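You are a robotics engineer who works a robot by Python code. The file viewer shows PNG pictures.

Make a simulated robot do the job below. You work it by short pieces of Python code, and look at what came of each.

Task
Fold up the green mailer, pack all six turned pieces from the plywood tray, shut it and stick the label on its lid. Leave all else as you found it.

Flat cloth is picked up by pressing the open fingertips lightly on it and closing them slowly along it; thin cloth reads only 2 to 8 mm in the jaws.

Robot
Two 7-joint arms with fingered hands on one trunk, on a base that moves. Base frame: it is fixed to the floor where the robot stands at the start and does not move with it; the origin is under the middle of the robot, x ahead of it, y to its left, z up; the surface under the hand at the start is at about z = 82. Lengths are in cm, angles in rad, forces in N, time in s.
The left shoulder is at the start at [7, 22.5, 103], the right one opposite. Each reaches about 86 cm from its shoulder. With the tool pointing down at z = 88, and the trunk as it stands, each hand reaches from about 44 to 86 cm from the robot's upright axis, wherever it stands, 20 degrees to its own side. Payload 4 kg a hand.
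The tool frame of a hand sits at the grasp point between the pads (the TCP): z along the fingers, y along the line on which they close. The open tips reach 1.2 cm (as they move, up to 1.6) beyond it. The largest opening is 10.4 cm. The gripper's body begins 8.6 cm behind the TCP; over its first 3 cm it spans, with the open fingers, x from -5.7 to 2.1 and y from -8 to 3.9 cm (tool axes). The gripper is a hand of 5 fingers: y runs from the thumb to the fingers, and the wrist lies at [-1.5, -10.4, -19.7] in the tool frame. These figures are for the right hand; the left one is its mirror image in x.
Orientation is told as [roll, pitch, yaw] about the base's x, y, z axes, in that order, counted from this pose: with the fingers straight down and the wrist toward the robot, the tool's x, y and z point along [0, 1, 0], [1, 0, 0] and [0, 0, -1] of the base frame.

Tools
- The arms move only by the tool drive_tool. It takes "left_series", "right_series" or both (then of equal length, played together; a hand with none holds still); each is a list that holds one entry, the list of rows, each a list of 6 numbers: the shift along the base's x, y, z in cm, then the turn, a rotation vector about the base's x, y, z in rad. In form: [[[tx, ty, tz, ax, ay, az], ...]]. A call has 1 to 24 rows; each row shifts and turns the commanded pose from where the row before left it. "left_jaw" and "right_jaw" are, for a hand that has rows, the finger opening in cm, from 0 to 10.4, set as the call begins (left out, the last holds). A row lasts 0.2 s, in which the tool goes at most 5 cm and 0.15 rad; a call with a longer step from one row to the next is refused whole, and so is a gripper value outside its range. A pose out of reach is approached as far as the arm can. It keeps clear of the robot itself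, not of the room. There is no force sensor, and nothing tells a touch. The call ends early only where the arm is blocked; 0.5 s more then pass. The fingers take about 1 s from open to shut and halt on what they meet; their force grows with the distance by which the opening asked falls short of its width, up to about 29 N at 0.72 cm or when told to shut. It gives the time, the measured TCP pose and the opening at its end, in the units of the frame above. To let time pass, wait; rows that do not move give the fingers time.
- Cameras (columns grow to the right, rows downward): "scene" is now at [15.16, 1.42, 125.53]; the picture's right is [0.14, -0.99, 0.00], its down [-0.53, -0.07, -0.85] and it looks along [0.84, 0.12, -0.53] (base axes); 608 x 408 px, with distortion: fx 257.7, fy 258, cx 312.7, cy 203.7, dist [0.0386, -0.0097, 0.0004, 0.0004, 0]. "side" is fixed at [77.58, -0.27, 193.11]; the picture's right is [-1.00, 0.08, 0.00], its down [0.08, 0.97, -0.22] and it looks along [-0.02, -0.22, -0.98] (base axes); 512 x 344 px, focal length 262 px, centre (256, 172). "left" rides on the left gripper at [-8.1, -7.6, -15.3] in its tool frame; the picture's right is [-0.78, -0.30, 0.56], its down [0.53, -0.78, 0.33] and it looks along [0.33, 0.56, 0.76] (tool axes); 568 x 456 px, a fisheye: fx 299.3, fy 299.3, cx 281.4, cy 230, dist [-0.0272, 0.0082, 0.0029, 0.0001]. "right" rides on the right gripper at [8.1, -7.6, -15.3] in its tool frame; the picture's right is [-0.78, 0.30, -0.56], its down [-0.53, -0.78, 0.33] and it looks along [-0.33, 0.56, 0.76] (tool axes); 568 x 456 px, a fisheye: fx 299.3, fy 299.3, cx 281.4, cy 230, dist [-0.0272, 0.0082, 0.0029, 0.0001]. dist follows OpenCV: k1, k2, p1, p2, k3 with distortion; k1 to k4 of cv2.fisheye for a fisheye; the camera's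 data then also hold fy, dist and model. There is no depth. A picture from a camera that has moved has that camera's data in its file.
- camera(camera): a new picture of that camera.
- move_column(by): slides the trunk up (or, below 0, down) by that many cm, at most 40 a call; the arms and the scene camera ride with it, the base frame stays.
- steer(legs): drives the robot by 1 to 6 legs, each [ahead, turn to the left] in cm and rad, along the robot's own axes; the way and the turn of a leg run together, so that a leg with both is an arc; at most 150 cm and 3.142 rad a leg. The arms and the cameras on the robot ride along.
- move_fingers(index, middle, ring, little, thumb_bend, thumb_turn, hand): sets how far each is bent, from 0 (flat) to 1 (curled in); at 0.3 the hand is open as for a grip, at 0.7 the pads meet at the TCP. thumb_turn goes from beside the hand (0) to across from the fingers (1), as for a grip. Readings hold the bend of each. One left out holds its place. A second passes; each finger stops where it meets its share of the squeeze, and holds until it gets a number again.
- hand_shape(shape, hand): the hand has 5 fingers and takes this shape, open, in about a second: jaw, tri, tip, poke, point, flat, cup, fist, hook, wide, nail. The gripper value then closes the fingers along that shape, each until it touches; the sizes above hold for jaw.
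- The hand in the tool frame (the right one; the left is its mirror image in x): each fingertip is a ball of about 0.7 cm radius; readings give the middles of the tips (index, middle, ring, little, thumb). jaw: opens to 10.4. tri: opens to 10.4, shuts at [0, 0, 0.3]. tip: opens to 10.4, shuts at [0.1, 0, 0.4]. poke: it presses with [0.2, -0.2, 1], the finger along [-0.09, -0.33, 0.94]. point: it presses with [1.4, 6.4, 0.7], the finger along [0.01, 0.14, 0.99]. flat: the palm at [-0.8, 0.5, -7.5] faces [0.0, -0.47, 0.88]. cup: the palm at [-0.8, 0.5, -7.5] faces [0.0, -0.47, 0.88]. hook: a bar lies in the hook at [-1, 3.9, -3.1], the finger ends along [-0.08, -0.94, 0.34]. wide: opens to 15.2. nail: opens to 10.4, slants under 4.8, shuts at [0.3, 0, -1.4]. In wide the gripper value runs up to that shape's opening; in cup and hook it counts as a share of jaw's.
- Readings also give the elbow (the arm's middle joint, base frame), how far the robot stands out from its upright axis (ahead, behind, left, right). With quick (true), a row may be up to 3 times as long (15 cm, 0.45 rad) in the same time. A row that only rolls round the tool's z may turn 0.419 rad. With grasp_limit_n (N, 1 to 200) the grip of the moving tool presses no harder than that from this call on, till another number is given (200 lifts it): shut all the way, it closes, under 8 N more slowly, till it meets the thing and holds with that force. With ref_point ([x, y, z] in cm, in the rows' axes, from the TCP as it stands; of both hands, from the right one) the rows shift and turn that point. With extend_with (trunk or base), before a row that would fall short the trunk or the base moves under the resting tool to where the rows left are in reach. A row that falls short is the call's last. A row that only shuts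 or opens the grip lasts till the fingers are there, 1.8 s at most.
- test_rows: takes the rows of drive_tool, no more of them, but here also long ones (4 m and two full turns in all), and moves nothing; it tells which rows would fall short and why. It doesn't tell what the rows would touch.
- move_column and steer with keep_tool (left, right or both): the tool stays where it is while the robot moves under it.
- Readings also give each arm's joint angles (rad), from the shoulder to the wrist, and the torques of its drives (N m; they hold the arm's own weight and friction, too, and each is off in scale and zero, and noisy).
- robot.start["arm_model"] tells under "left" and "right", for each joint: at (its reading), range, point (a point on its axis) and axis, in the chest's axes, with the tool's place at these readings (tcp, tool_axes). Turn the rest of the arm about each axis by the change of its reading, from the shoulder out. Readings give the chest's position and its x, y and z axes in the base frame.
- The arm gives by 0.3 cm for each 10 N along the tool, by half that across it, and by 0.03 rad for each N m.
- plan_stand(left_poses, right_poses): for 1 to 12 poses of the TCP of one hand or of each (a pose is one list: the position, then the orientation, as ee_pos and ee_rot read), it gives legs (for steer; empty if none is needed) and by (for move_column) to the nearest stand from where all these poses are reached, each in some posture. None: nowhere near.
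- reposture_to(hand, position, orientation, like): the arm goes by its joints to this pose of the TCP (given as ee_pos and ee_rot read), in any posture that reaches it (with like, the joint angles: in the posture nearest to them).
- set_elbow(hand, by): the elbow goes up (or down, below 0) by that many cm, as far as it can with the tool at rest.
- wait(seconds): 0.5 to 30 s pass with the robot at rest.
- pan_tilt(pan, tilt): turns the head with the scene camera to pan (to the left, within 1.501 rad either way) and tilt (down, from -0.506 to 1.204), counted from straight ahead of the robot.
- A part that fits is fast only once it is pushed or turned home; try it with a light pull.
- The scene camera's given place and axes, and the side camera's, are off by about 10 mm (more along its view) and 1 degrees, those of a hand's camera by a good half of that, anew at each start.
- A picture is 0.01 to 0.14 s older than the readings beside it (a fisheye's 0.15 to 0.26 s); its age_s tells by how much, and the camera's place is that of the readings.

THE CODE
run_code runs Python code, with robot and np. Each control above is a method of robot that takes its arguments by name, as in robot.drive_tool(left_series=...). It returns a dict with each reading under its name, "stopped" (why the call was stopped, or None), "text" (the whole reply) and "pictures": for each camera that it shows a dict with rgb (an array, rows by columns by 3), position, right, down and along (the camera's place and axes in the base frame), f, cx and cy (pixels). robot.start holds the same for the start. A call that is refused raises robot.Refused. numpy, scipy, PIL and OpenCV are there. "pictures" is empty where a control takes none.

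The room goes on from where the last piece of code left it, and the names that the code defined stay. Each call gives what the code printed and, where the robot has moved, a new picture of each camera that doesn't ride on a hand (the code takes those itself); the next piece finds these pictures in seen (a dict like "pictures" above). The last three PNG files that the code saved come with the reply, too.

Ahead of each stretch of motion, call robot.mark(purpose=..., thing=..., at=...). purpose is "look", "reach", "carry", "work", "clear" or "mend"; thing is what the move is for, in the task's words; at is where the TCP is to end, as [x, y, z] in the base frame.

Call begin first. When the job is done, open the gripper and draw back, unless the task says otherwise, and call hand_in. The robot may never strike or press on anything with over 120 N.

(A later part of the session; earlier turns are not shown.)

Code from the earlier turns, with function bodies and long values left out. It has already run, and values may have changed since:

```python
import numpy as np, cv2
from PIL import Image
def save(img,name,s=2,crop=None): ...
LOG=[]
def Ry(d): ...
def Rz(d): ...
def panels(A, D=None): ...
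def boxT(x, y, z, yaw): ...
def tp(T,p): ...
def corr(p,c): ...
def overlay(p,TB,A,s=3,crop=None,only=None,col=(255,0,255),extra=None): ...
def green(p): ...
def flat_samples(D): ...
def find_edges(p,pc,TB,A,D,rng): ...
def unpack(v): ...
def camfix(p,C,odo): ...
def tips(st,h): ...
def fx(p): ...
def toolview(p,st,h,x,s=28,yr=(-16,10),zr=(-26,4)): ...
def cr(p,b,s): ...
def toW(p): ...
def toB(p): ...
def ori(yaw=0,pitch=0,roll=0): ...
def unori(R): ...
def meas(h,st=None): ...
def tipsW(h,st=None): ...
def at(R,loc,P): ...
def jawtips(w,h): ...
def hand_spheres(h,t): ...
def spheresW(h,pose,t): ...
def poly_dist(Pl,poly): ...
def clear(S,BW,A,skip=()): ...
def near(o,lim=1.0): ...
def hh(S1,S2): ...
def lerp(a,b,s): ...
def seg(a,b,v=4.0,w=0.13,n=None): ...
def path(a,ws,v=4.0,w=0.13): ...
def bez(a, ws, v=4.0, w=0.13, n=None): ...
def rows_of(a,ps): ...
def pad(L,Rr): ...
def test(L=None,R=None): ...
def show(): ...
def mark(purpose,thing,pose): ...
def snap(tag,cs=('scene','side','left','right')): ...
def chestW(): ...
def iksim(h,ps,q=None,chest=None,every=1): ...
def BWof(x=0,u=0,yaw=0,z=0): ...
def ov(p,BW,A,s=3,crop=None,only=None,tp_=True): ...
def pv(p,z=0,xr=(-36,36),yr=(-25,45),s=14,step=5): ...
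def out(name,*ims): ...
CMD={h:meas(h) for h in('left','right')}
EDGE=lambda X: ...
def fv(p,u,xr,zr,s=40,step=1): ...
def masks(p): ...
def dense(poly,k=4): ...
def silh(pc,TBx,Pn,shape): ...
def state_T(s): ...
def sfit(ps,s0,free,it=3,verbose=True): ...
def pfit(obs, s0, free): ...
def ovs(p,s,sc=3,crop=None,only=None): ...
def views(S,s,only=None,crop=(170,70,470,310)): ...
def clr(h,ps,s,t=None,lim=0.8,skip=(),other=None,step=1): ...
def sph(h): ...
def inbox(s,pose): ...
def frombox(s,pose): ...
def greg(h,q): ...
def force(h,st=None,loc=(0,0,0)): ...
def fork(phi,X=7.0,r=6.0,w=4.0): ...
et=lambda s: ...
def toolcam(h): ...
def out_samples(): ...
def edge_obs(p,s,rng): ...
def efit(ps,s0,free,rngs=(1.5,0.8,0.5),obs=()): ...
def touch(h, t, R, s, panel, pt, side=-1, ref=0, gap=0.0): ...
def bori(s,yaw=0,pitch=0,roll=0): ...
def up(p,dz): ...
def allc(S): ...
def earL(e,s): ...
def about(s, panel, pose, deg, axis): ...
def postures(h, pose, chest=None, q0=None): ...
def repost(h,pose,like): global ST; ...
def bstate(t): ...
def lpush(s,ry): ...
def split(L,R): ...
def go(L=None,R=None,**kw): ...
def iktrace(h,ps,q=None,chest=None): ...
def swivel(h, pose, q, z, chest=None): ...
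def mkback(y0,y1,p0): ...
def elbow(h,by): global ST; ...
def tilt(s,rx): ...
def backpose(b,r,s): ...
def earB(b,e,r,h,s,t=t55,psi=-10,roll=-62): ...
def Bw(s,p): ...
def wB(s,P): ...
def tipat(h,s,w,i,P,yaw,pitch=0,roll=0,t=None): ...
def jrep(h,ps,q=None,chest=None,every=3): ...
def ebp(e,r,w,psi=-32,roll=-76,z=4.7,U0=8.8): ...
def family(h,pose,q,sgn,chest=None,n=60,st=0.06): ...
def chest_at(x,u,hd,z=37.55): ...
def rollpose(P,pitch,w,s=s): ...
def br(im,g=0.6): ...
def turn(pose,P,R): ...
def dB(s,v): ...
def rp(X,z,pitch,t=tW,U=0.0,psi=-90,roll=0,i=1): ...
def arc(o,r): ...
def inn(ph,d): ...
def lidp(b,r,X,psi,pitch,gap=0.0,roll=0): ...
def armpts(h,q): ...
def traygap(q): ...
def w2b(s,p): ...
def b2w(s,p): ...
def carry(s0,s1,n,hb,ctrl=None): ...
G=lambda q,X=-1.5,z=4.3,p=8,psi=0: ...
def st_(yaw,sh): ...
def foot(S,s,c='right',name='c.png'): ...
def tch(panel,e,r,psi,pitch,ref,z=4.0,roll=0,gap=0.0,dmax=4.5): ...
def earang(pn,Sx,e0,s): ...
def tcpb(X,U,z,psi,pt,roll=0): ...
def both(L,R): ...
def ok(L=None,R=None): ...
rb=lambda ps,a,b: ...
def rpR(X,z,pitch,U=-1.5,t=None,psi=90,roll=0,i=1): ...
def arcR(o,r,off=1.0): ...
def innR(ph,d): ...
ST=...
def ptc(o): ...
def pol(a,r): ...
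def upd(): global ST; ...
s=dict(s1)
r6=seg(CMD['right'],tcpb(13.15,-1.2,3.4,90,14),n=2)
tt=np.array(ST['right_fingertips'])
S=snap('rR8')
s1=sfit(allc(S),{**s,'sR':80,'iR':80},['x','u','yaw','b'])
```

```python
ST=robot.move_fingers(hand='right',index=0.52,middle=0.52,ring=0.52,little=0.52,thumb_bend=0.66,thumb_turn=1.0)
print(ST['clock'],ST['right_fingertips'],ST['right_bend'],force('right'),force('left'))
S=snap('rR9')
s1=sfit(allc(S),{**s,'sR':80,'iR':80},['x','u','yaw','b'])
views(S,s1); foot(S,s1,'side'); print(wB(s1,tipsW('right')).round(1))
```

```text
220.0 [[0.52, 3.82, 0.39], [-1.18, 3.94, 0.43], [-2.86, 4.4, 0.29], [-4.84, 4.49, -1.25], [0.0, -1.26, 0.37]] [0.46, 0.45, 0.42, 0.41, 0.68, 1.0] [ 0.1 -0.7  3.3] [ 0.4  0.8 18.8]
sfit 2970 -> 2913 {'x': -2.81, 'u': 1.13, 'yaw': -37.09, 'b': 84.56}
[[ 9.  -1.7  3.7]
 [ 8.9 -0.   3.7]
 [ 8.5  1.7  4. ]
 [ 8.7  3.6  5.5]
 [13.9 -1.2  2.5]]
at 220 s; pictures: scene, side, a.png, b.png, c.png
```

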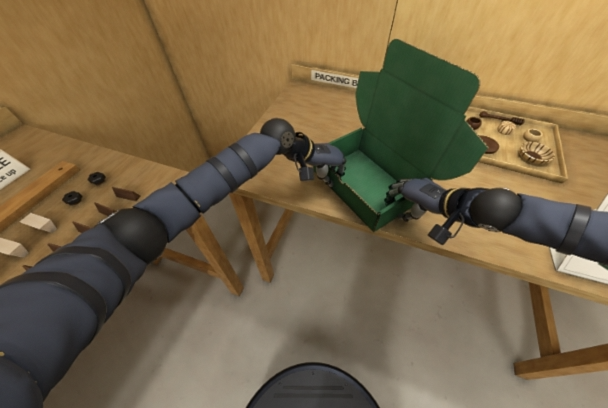

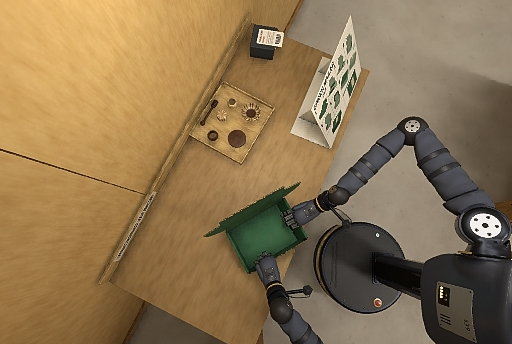

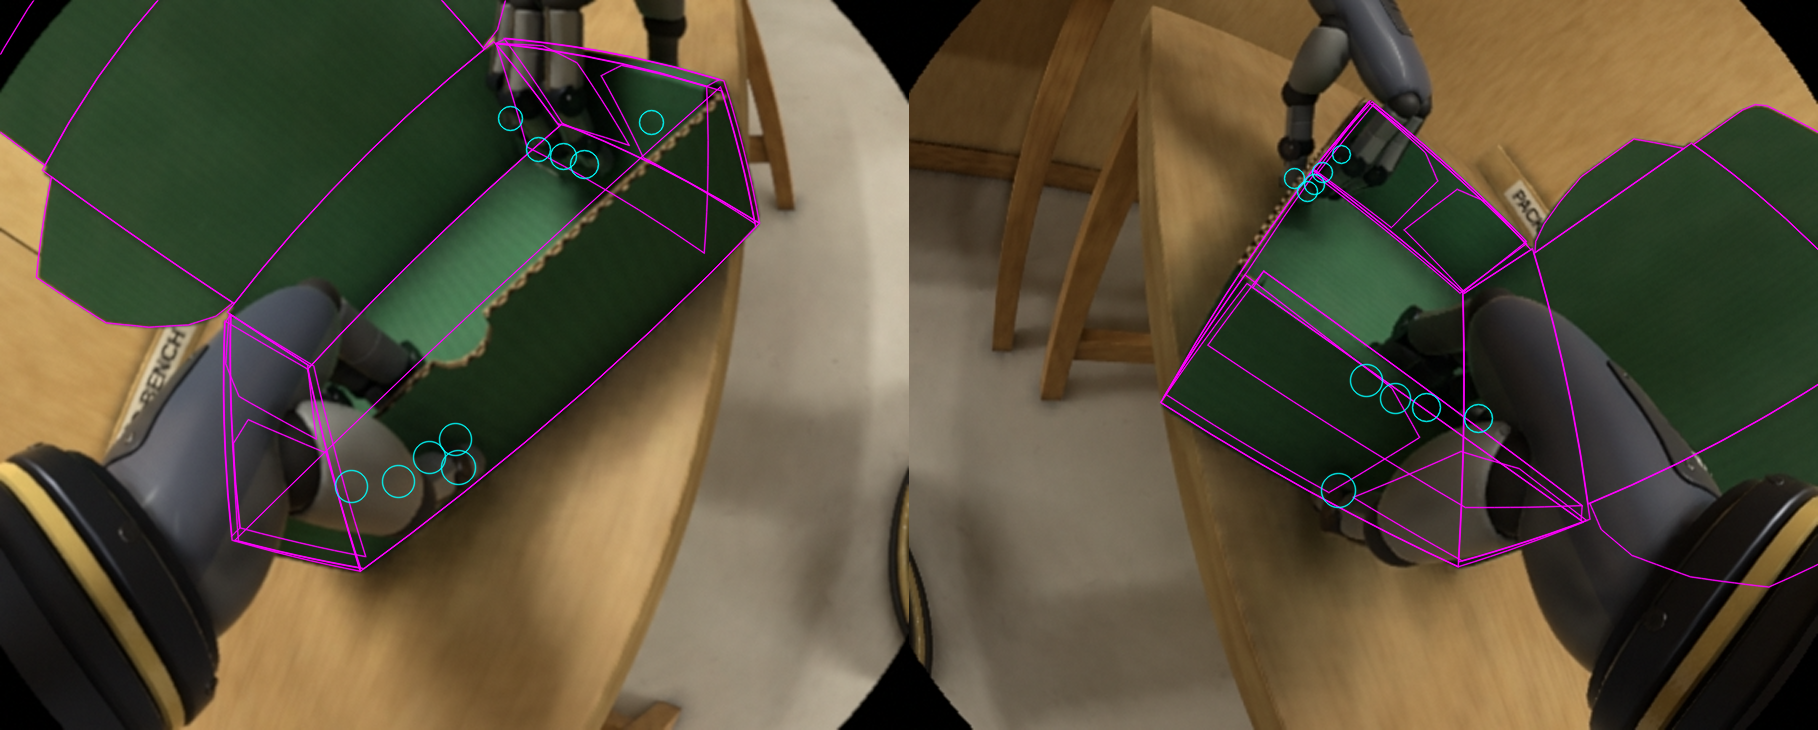

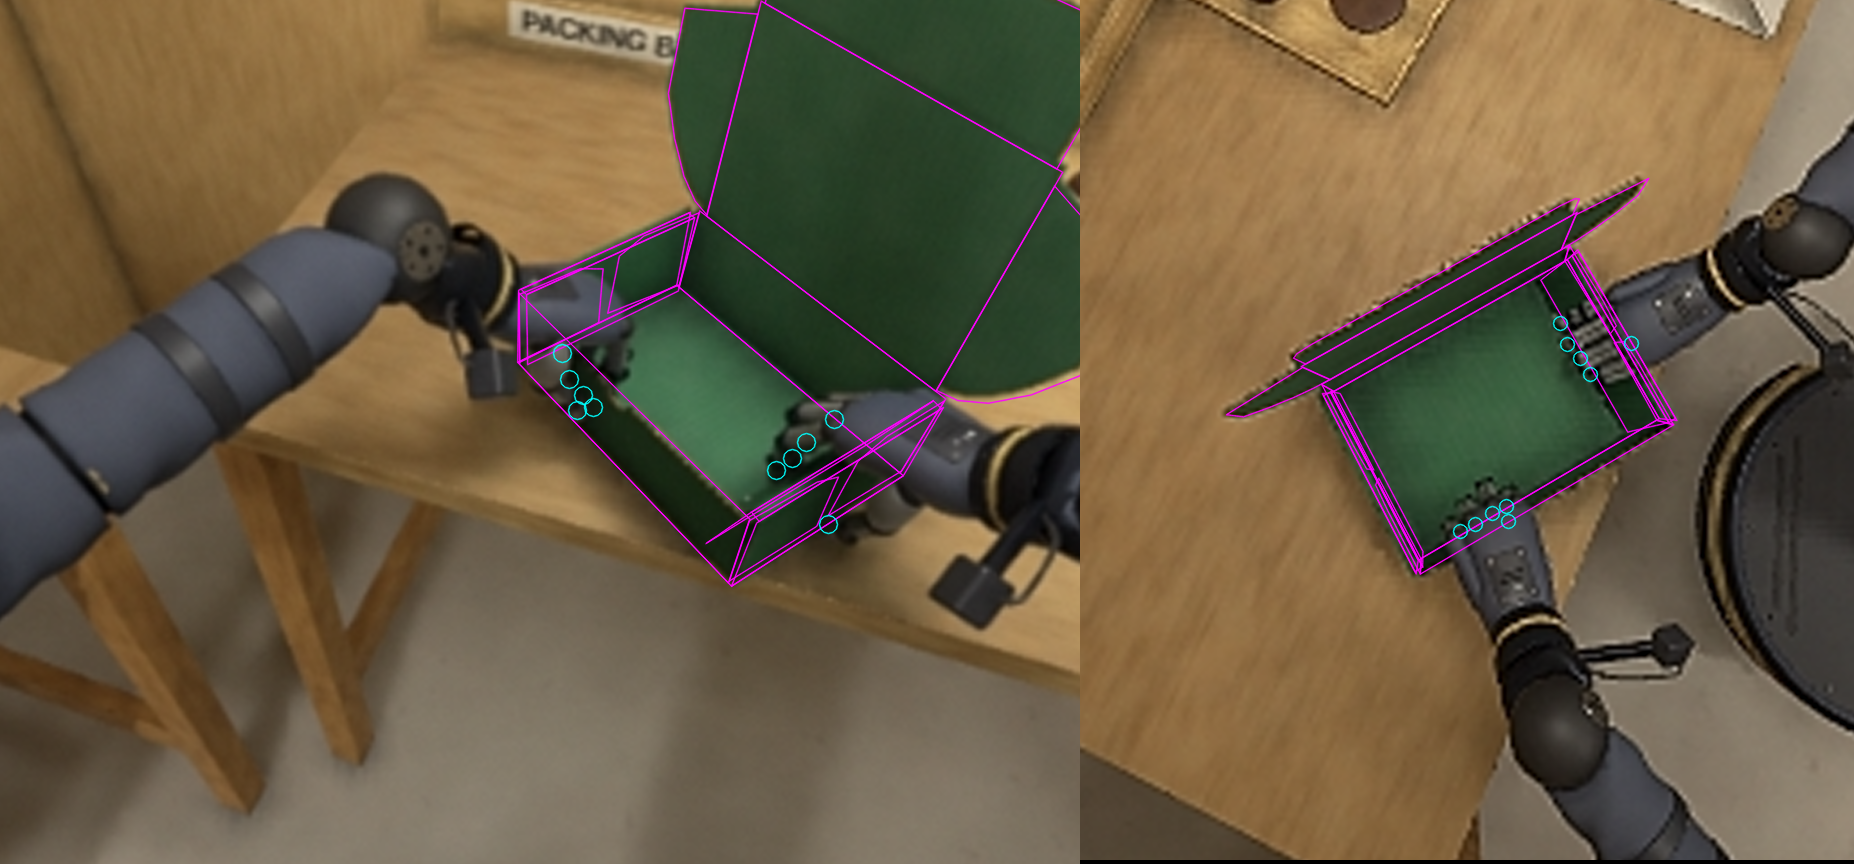

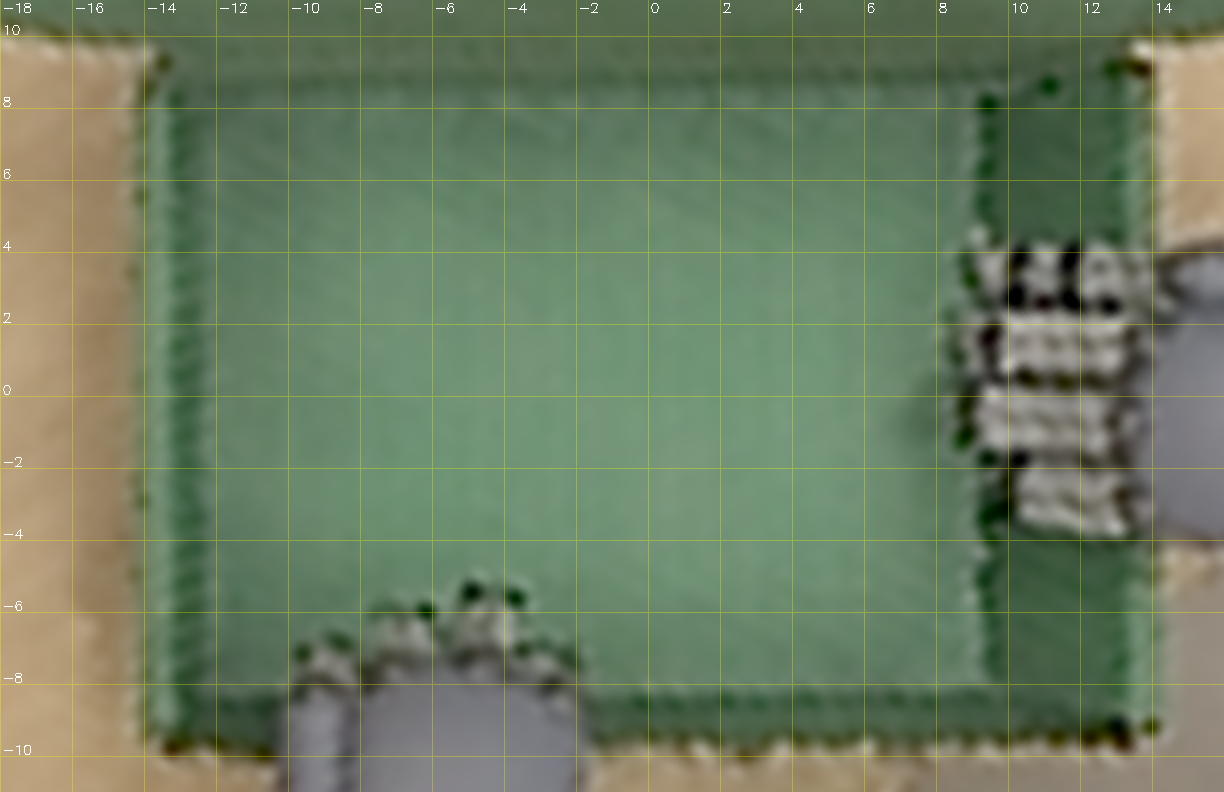

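```python
s=dict(s1)
r7=seg(CMD['right'],tcpb(12.75,-1.2,2.4,90,2),n=2)
mark('work','right inner wall of the green mailer',r7[-1])
go(R=r7,quiet=True)
print(ST['clock'],ST['right_fingertips'],force('right'),force('left')); print(wB(s,tipsW('right')).round(1))
ST=robot.move_fingers(hand='right',index=0.7,middle=0.7,ring=0.7,little=0.7,thumb_bend=0.7,thumb_turn=1.0)
ST=robot.wait(seconds=0.5)
print(ST['clock'],ST['right_fingertips'],ST['right_bend'],force('right'),force('left'))
S=snap('rR10')
s1=sfit(allc(S),{**s,'sR':88,'iR':88},['x','u','yaw','b'])
views(S,s1); foot(S,s1,'side'); print(wB(s1,tipsW('right')).round(1))
```

```text
221.2 [[0.59, 3.8, 0.32], [-1.19, 3.81, 0.32], [-2.84, 4.25, 0.18], [-4.8, 4.64, -1.32], [0.04, -1.29, 0.31]] [-0.3 -0.1  2. ] [-0.5  0.9 18.8]
[[ 8.9 -1.9  2.1]
 [ 8.9 -0.1  2.1]
 [ 8.5  1.6  2.2]
 [ 8.1  3.5  3.7]
 [14.  -1.3  1.9]]
222.8 [[0.57, 2.68, 0.81], [-1.22, 2.83, 0.86], [-2.98, 2.53, 0.42], [-4.93, 2.25, -0.88], [0.07, -0.96, 0.33]] [0.51, 0.52, 0.54, 0.56, 0.69, 1.0] [-1.4  2.1  4.4] [ 0.5  1.3 18.6]
sfit 3263 -> 3209 {'x': -2.75, 'u': 1.07, 'yaw': -37.01, 'b': 84.6}
[[ 9.7 -1.9  1.7]
 [ 9.6 -0.1  1.6]
 [ 9.9  1.7  2.1]
 [10.2  3.6  3.4]
 [13.4 -1.3  2. ]]
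at 223 s; pictures: scene, side, a.png, b.png, c.png
```

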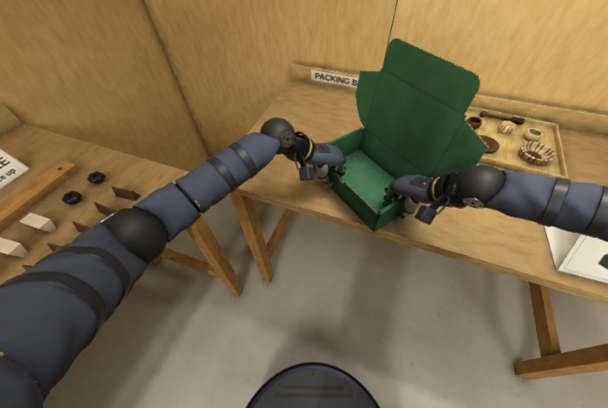

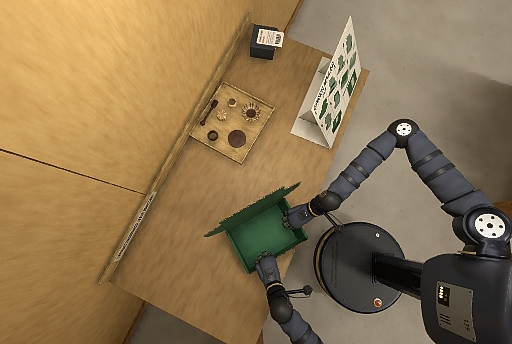

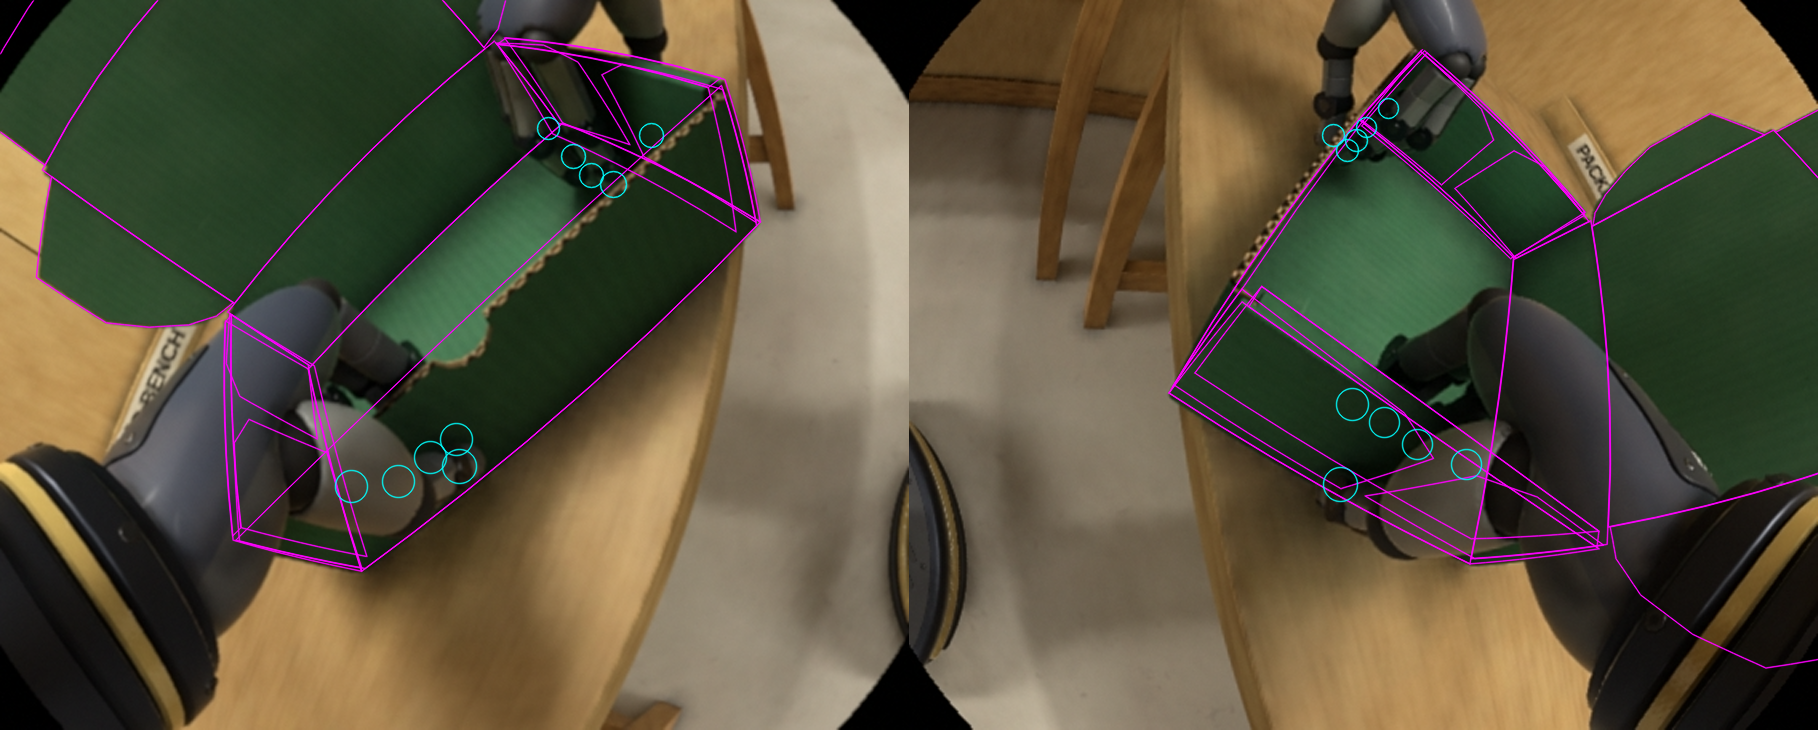

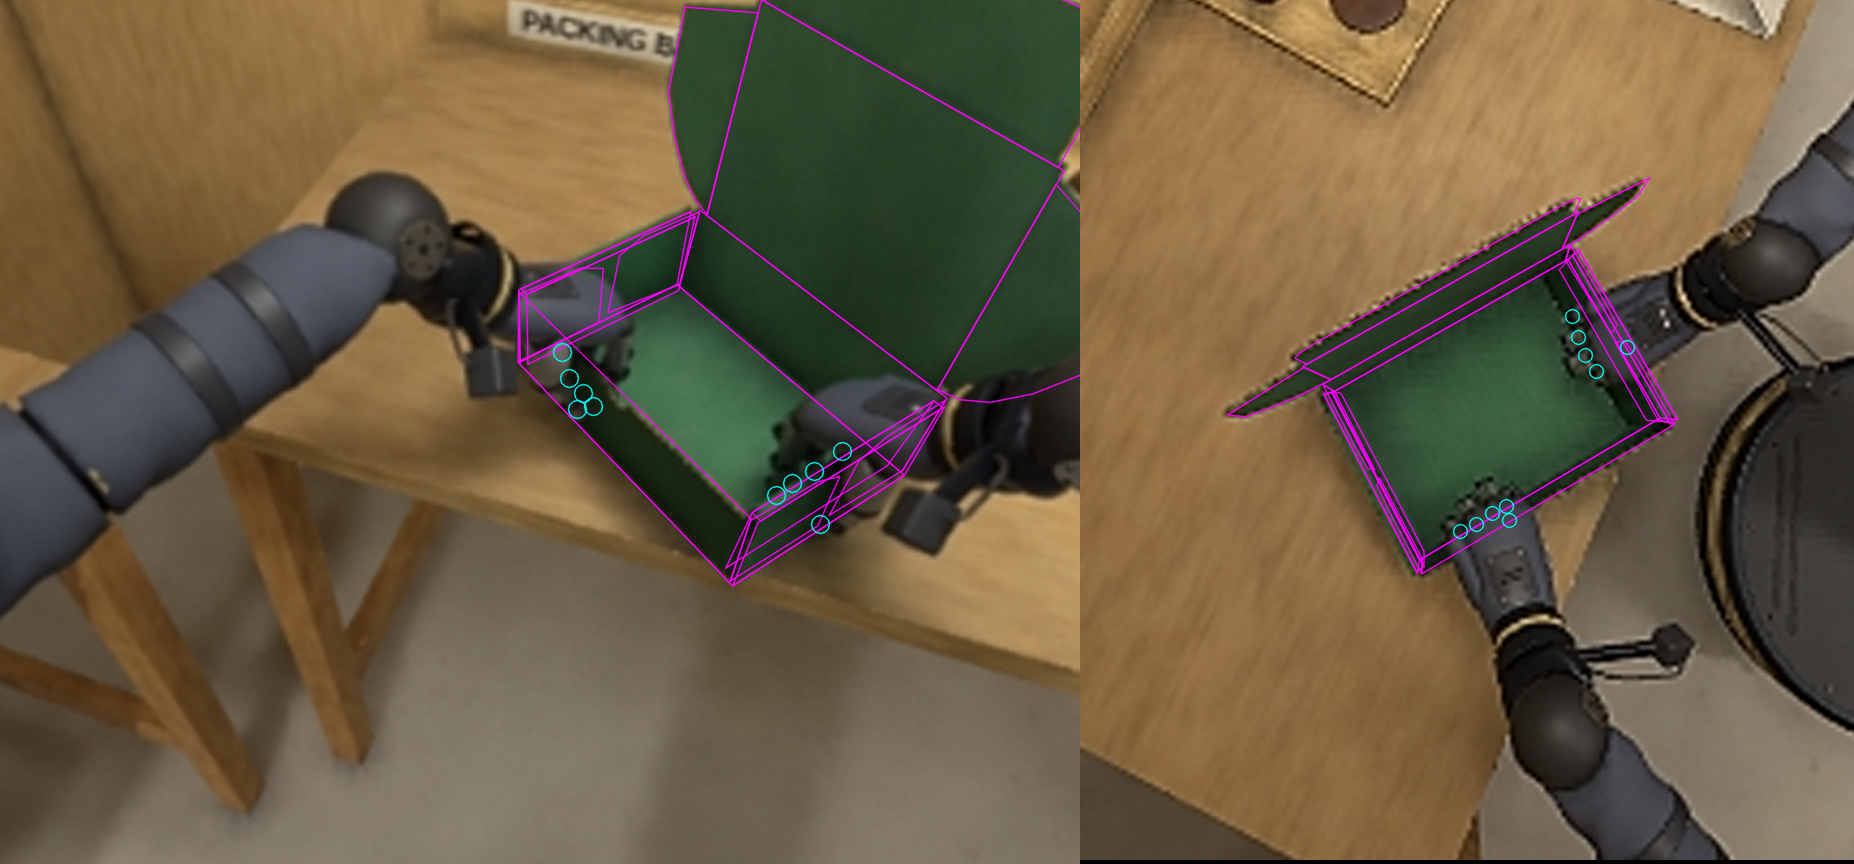

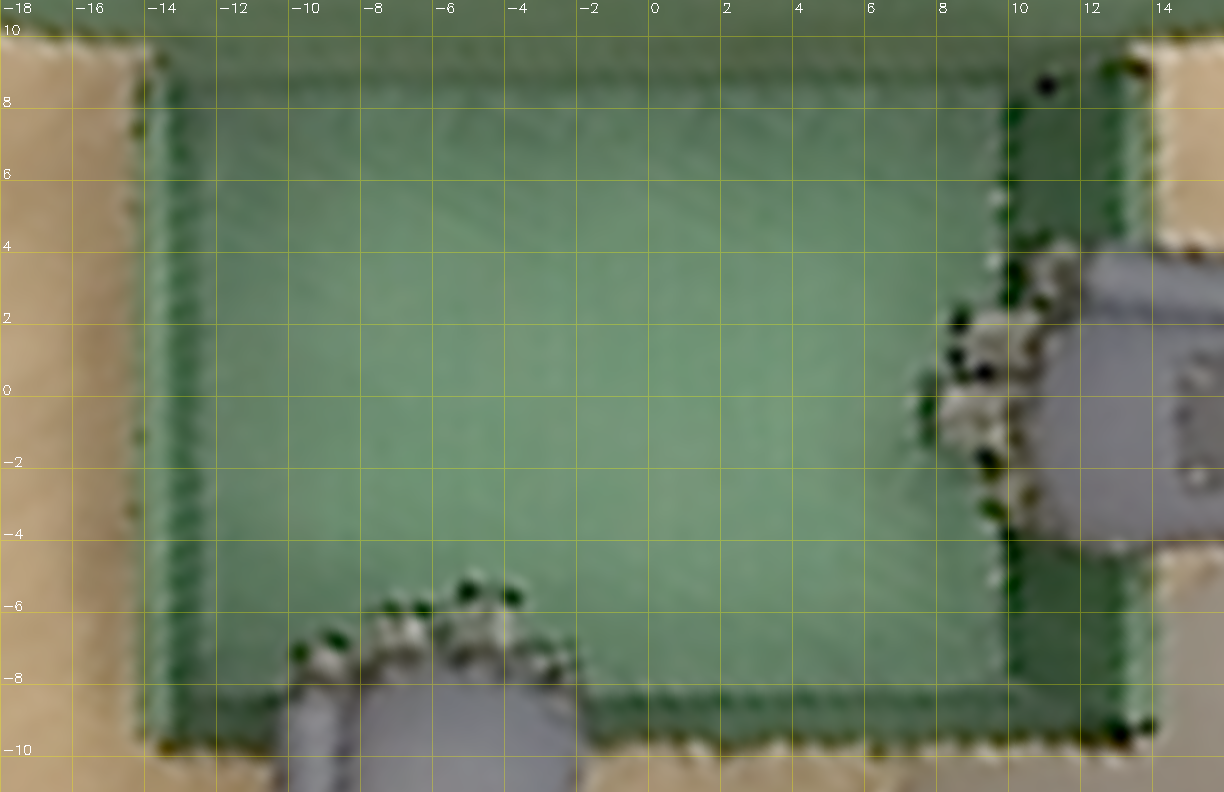

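```python
s=dict(s1)
p=up(CMD['right'],0.35)
mark('work','right inner wall of the green mailer',p)
go(R=[p,p,p,p],rj=0,quiet=True)
print(ST['clock'],ST['right_fingertips'],ST['right_width'],force('right'),force('left'))
S=snap('rR11')
s1=sfit(allc(S),{**s,'sR':88,'iR':88},['x','u','yaw','b'])
foot(S,s1,'side'); out('a.png',br(S['left']['rgb'],0.6),br(S['right']['rgb'],0.6)); print(wB(s1,tipsW('right')).round(1))
```

```text
223.8 [[1.2, 1.02, 0.49], [-1.07, 1.23, 0.06], [-2.66, 1.2, -0.01], [-4.25, 1.12, -1.19], [0.23, -0.76, 0.23]] 0.44 [ 3.   0.9 -2.1] [-1.1 -1.5 19.1]
sfit 3825 -> 3512 {'x': -2.86, 'u': 1.04, 'yaw': -37.29, 'b': 85.27}
[[11.6 -2.   1.7]
 [11.4  0.2  2.2]
 [11.5  1.8  2.3]
 [11.6  3.4  3.4]
 [13.4 -1.   1.9]]
at 224 s; pictures: scene, side, c.png, a.png
```

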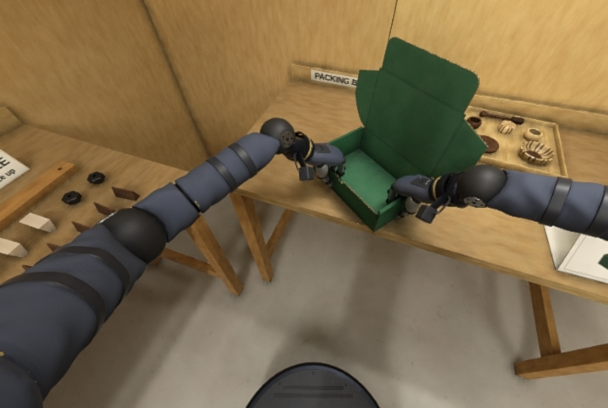

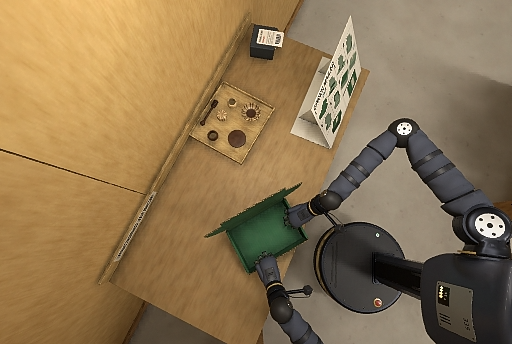

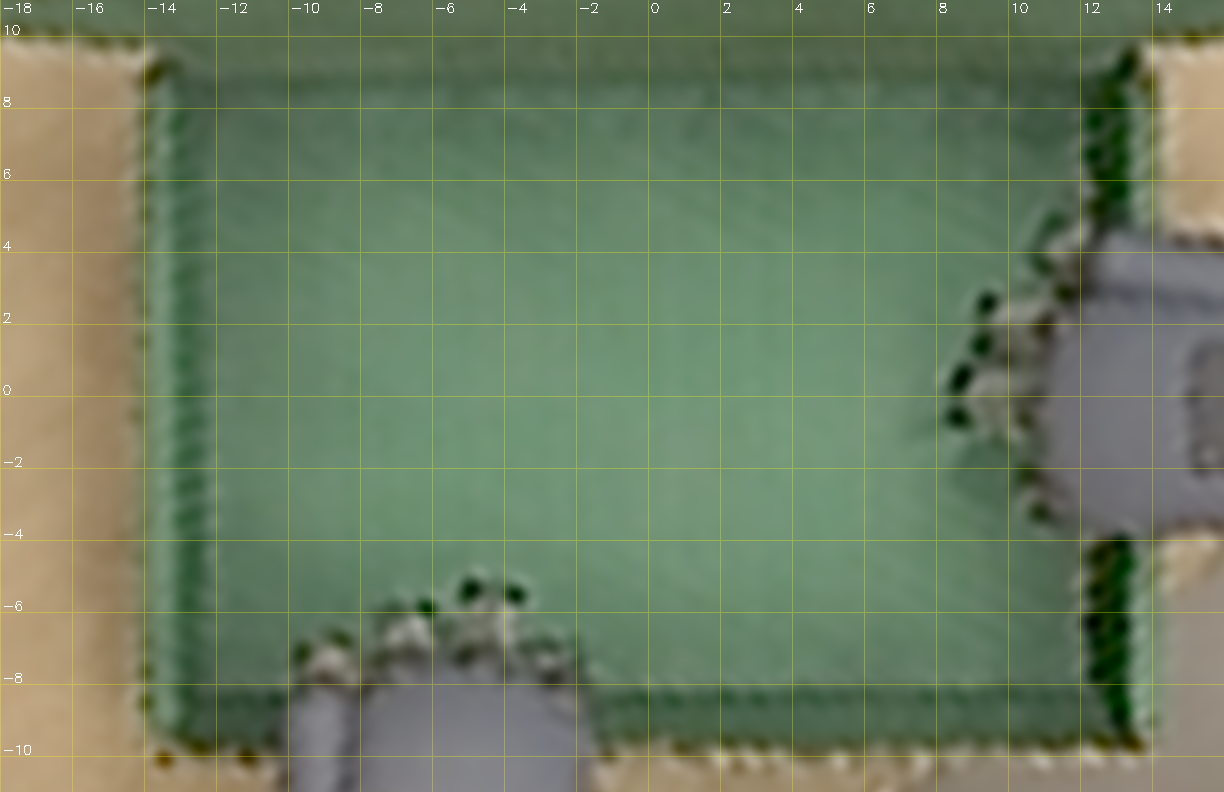

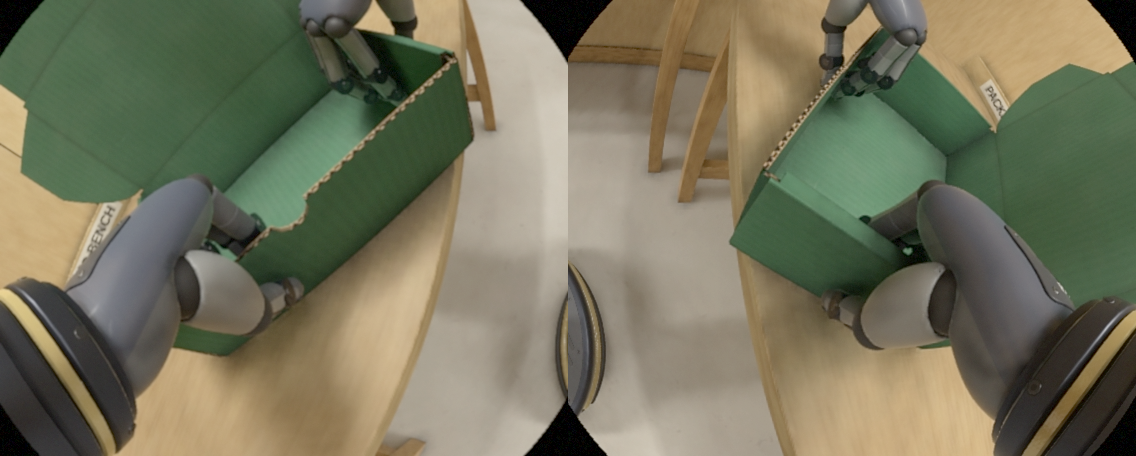

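```python
s={**s1,'oR':90,'sR':90,'iR':90,'ebR':90,'efR':90}
p=up(CMD['right'],-1.2)
mark('work','right inner wall of the green mailer',p)
go(R=seg(CMD['right'],p,n=2))
print(ST['clock'],ST['right_fingertips'],ST['right_width'],force('right'),force('left'))
S=snap('rR12')
s1=sfit(allc(S),s,['x','u','yaw','b','l'])
foot(S,s1,'side'); views(S,s1); print(wB(s1,tipsW('right')).round(1))
```

```text
left p [-11.23  -3.51   3.12] ypr [-48.1   7.8   0.5] err [ 0.23 -0.04  1.42] [ 0.9 -0.2 -0.3] w 0.06 q [0.958, 0.229, -1.028, 1.197, 1.213, -0.939, -0.49] elb [-34. -40.  19.]
right p [ 6.68 -7.33  2.15] ypr [52.8  2.5 -0.3] err [0.04 0.18 0.6 ] [ 0.5  0.2 -0.1] w 0.47 q [1.215, 1.045, -1.649, 1.901, 0.93, -0.634, 0.515] elb [ 43. -25.  31.]
224.7 [[1.2, 1.02, 0.49], [-1.1, 1.09, 0.18], [-2.73, 1.07, -0.14], [-4.25, 1.12, -1.19], [0.16, -0.77, 0.13]] 0.47 [ 8.9 -0.9 15.8] [-0.3  4.  16.5]
sfit 3607 -> 3182 {'x': -2.88, 'u': 1.02, 'yaw': -37.27, 'b': 83.89, 'l': 2.72}
[[11.6 -2.1  1.7]
 [11.6  0.2  2. ]
 [11.6  1.9  2.3]
 [11.6  3.4  3.4]
 [13.4 -1.   2. ]]
at 225 s; pictures: scene, side, c.png, a.png, b.png
```

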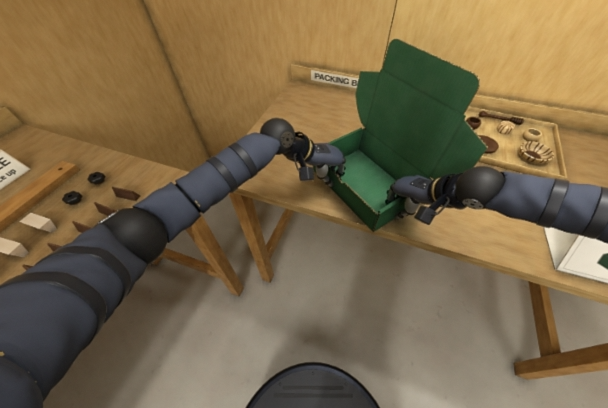

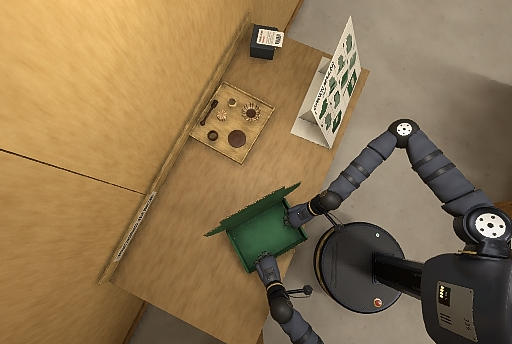

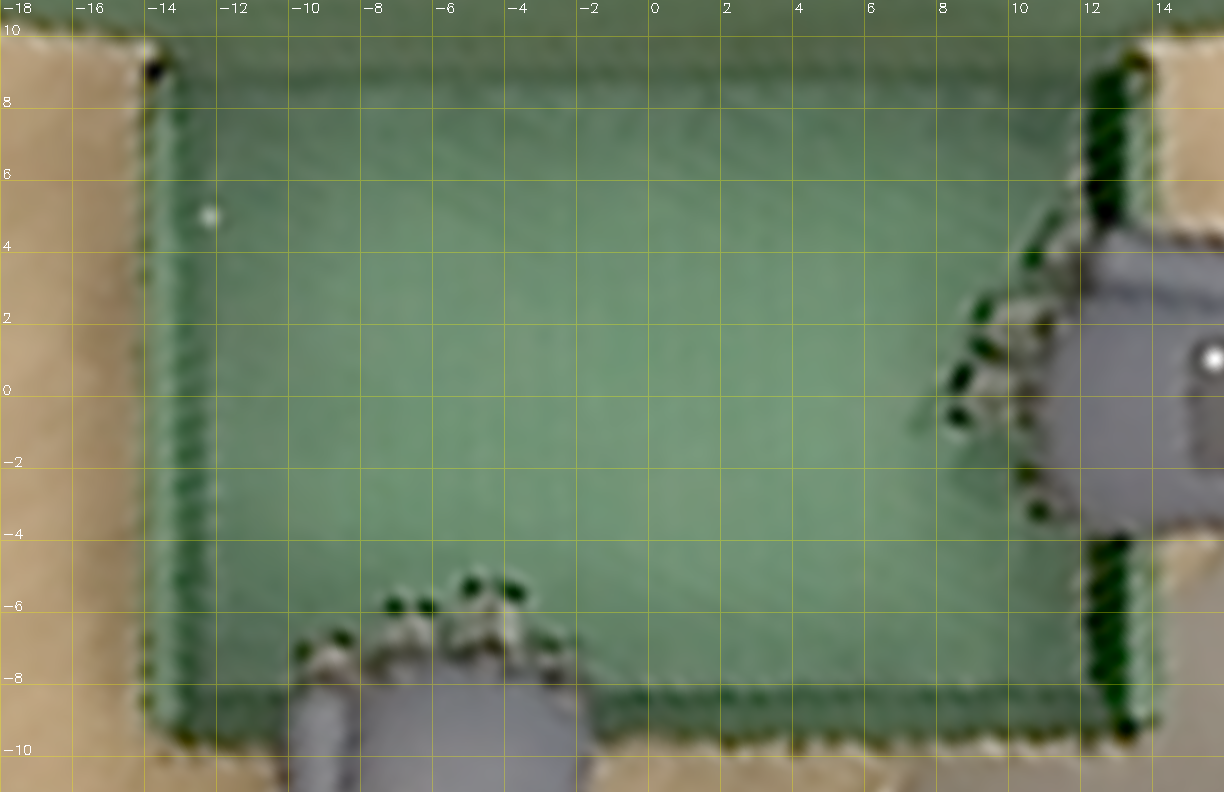

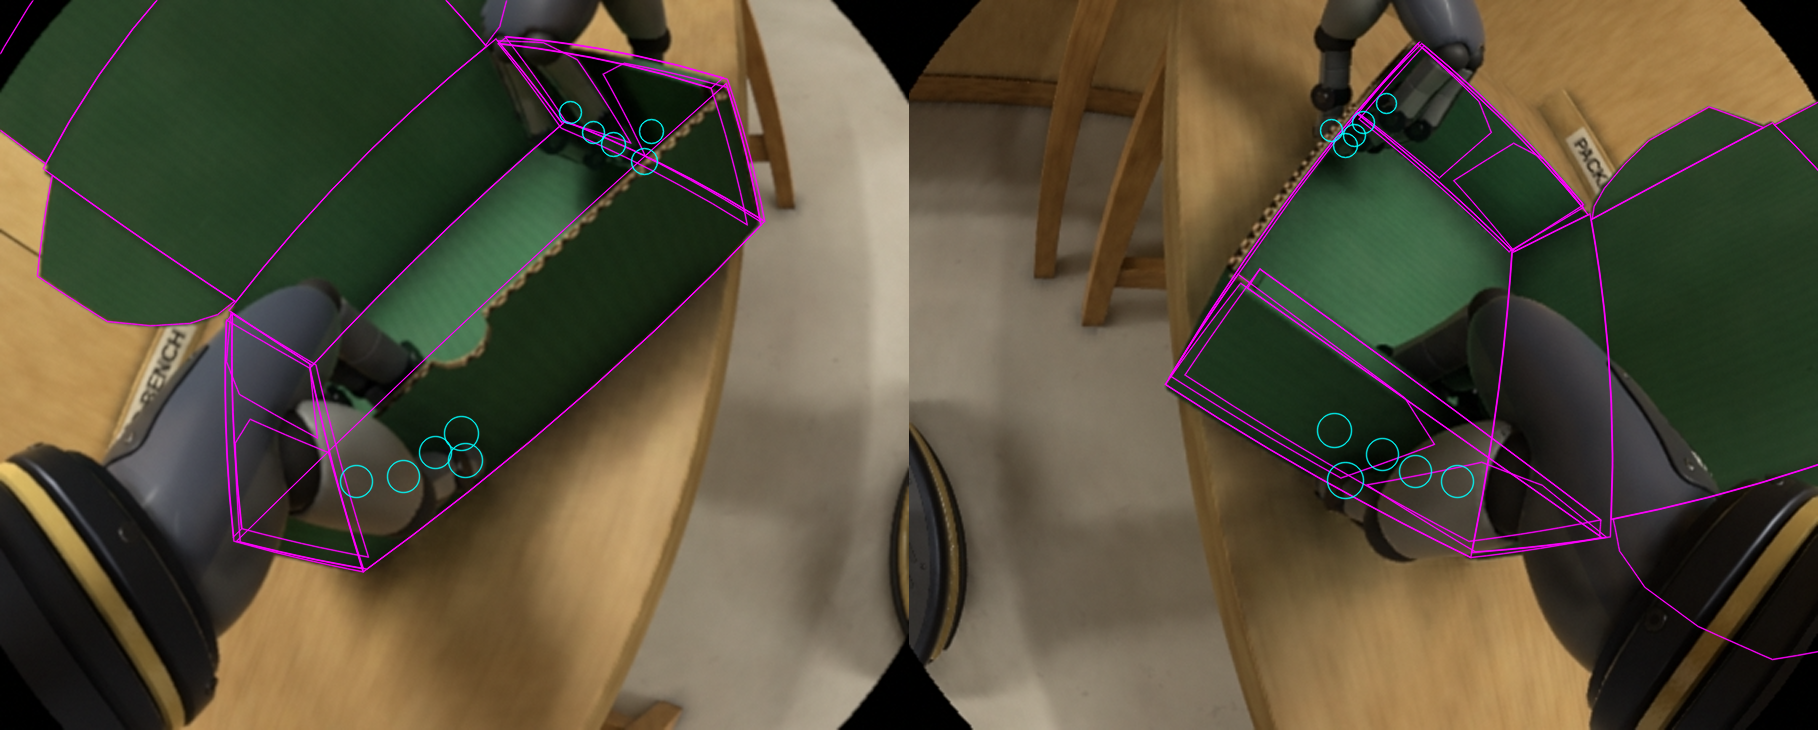

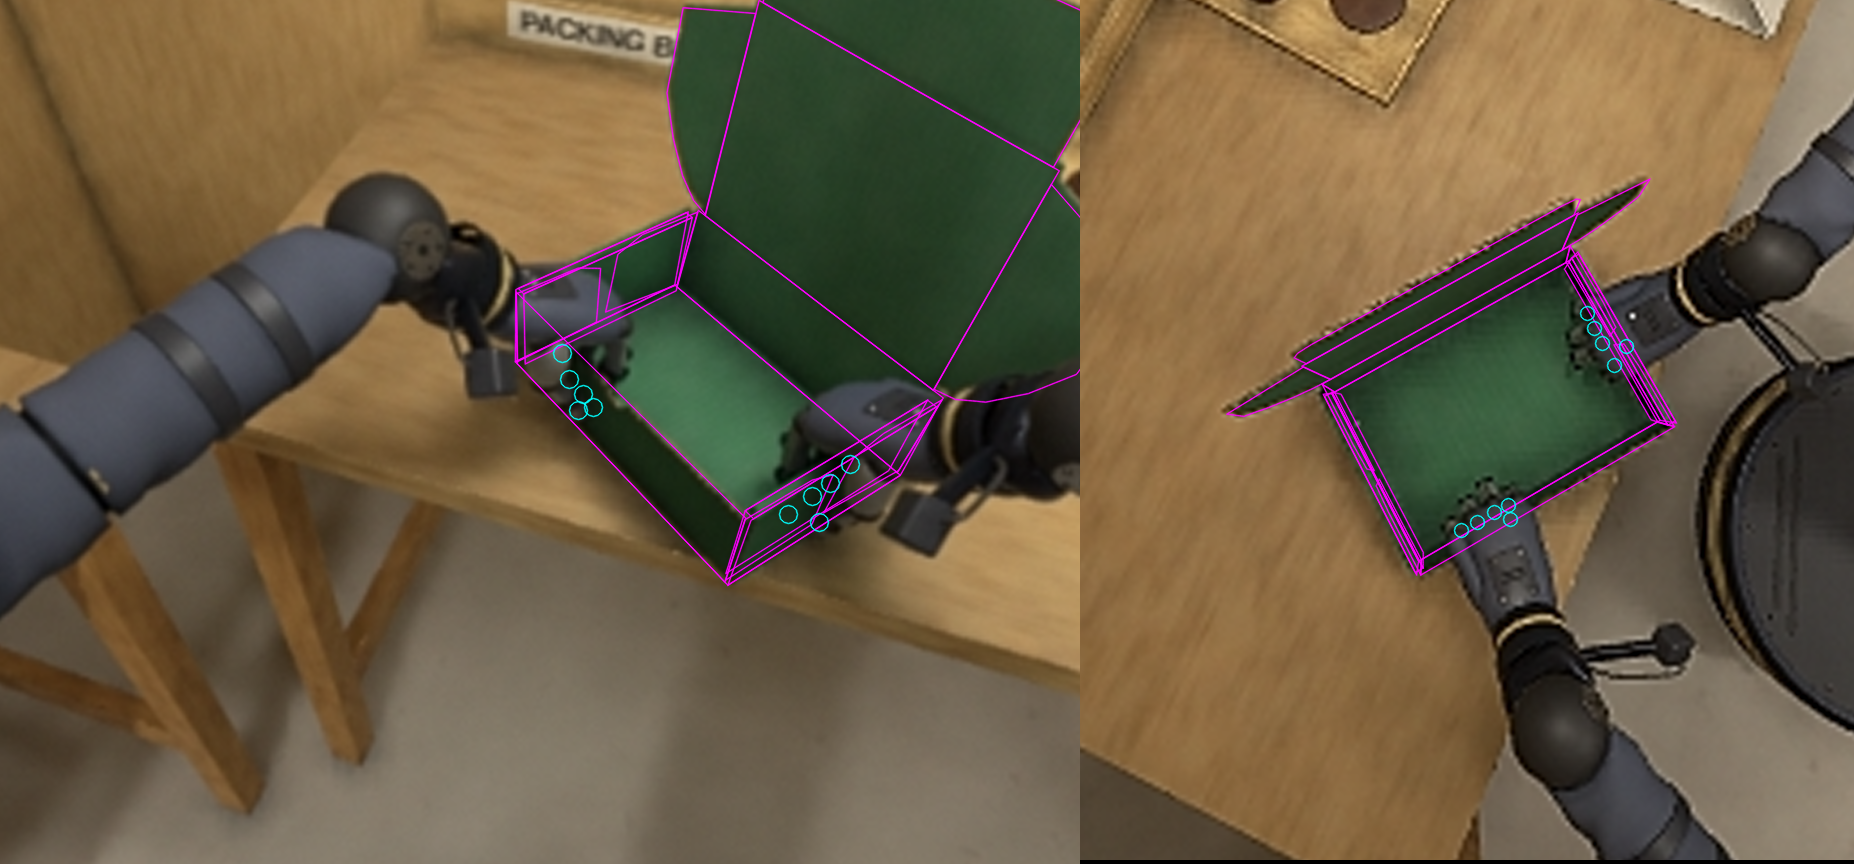

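```python
for i,p in enumerate(LOG):
    if p['name']=='scene' and i<40: print(i,p['tag'],p['st'].get('robot x, y, heading'),p['st'].get('head pan, tilt'),toW(p['position']).round(0))
Image.fromarray(pv(S['side'],0,(-50,100),(-60,60),9,10)).save('a.png')
save(S['side'],'b.png',7,(180,5,380,175))
sc=[p for p in LOG if p['name']=='scene']
out('c.png',*[cv2.resize(np.ascontiguousarray(p['rgb']),None,fx=1.5,fy=1.5,interpolation=cv2.INTER_CUBIC) for p in sc[:2]])
```

```text
0 s0 None None [ 35. -48.  44.]
4 s1 None None [ 35. -48.  61.]
8 s2 None None [ 11. -44.  61.]
12 s3 None None [  3. -42.  57.]
16 s4 [20.23, 23.9, -0.5] [-0.002, 0.899] [  3. -42.  57.]
22 s6 [20.23, 23.9, -0.5] [-0.002, 0.899] [  3. -42.  57.]
26 s7 [20.24, 23.9, -0.5] [-0.002, 0.899] [  3. -42.  57.]
30 s8 [20.24, 23.9, -0.5] [-0.002, 0.899] [  3. -42.  57.]
34 s9 [20.24, 23.9, -0.5] [-0.002, 0.899] [  3. -42.  57.]
38 s10 [20.24, 23.9, -0.5] [-0.002, 0.899] [  3. -42.  57.]
at 225 s; pictures: a.png, b.png, c.png
```

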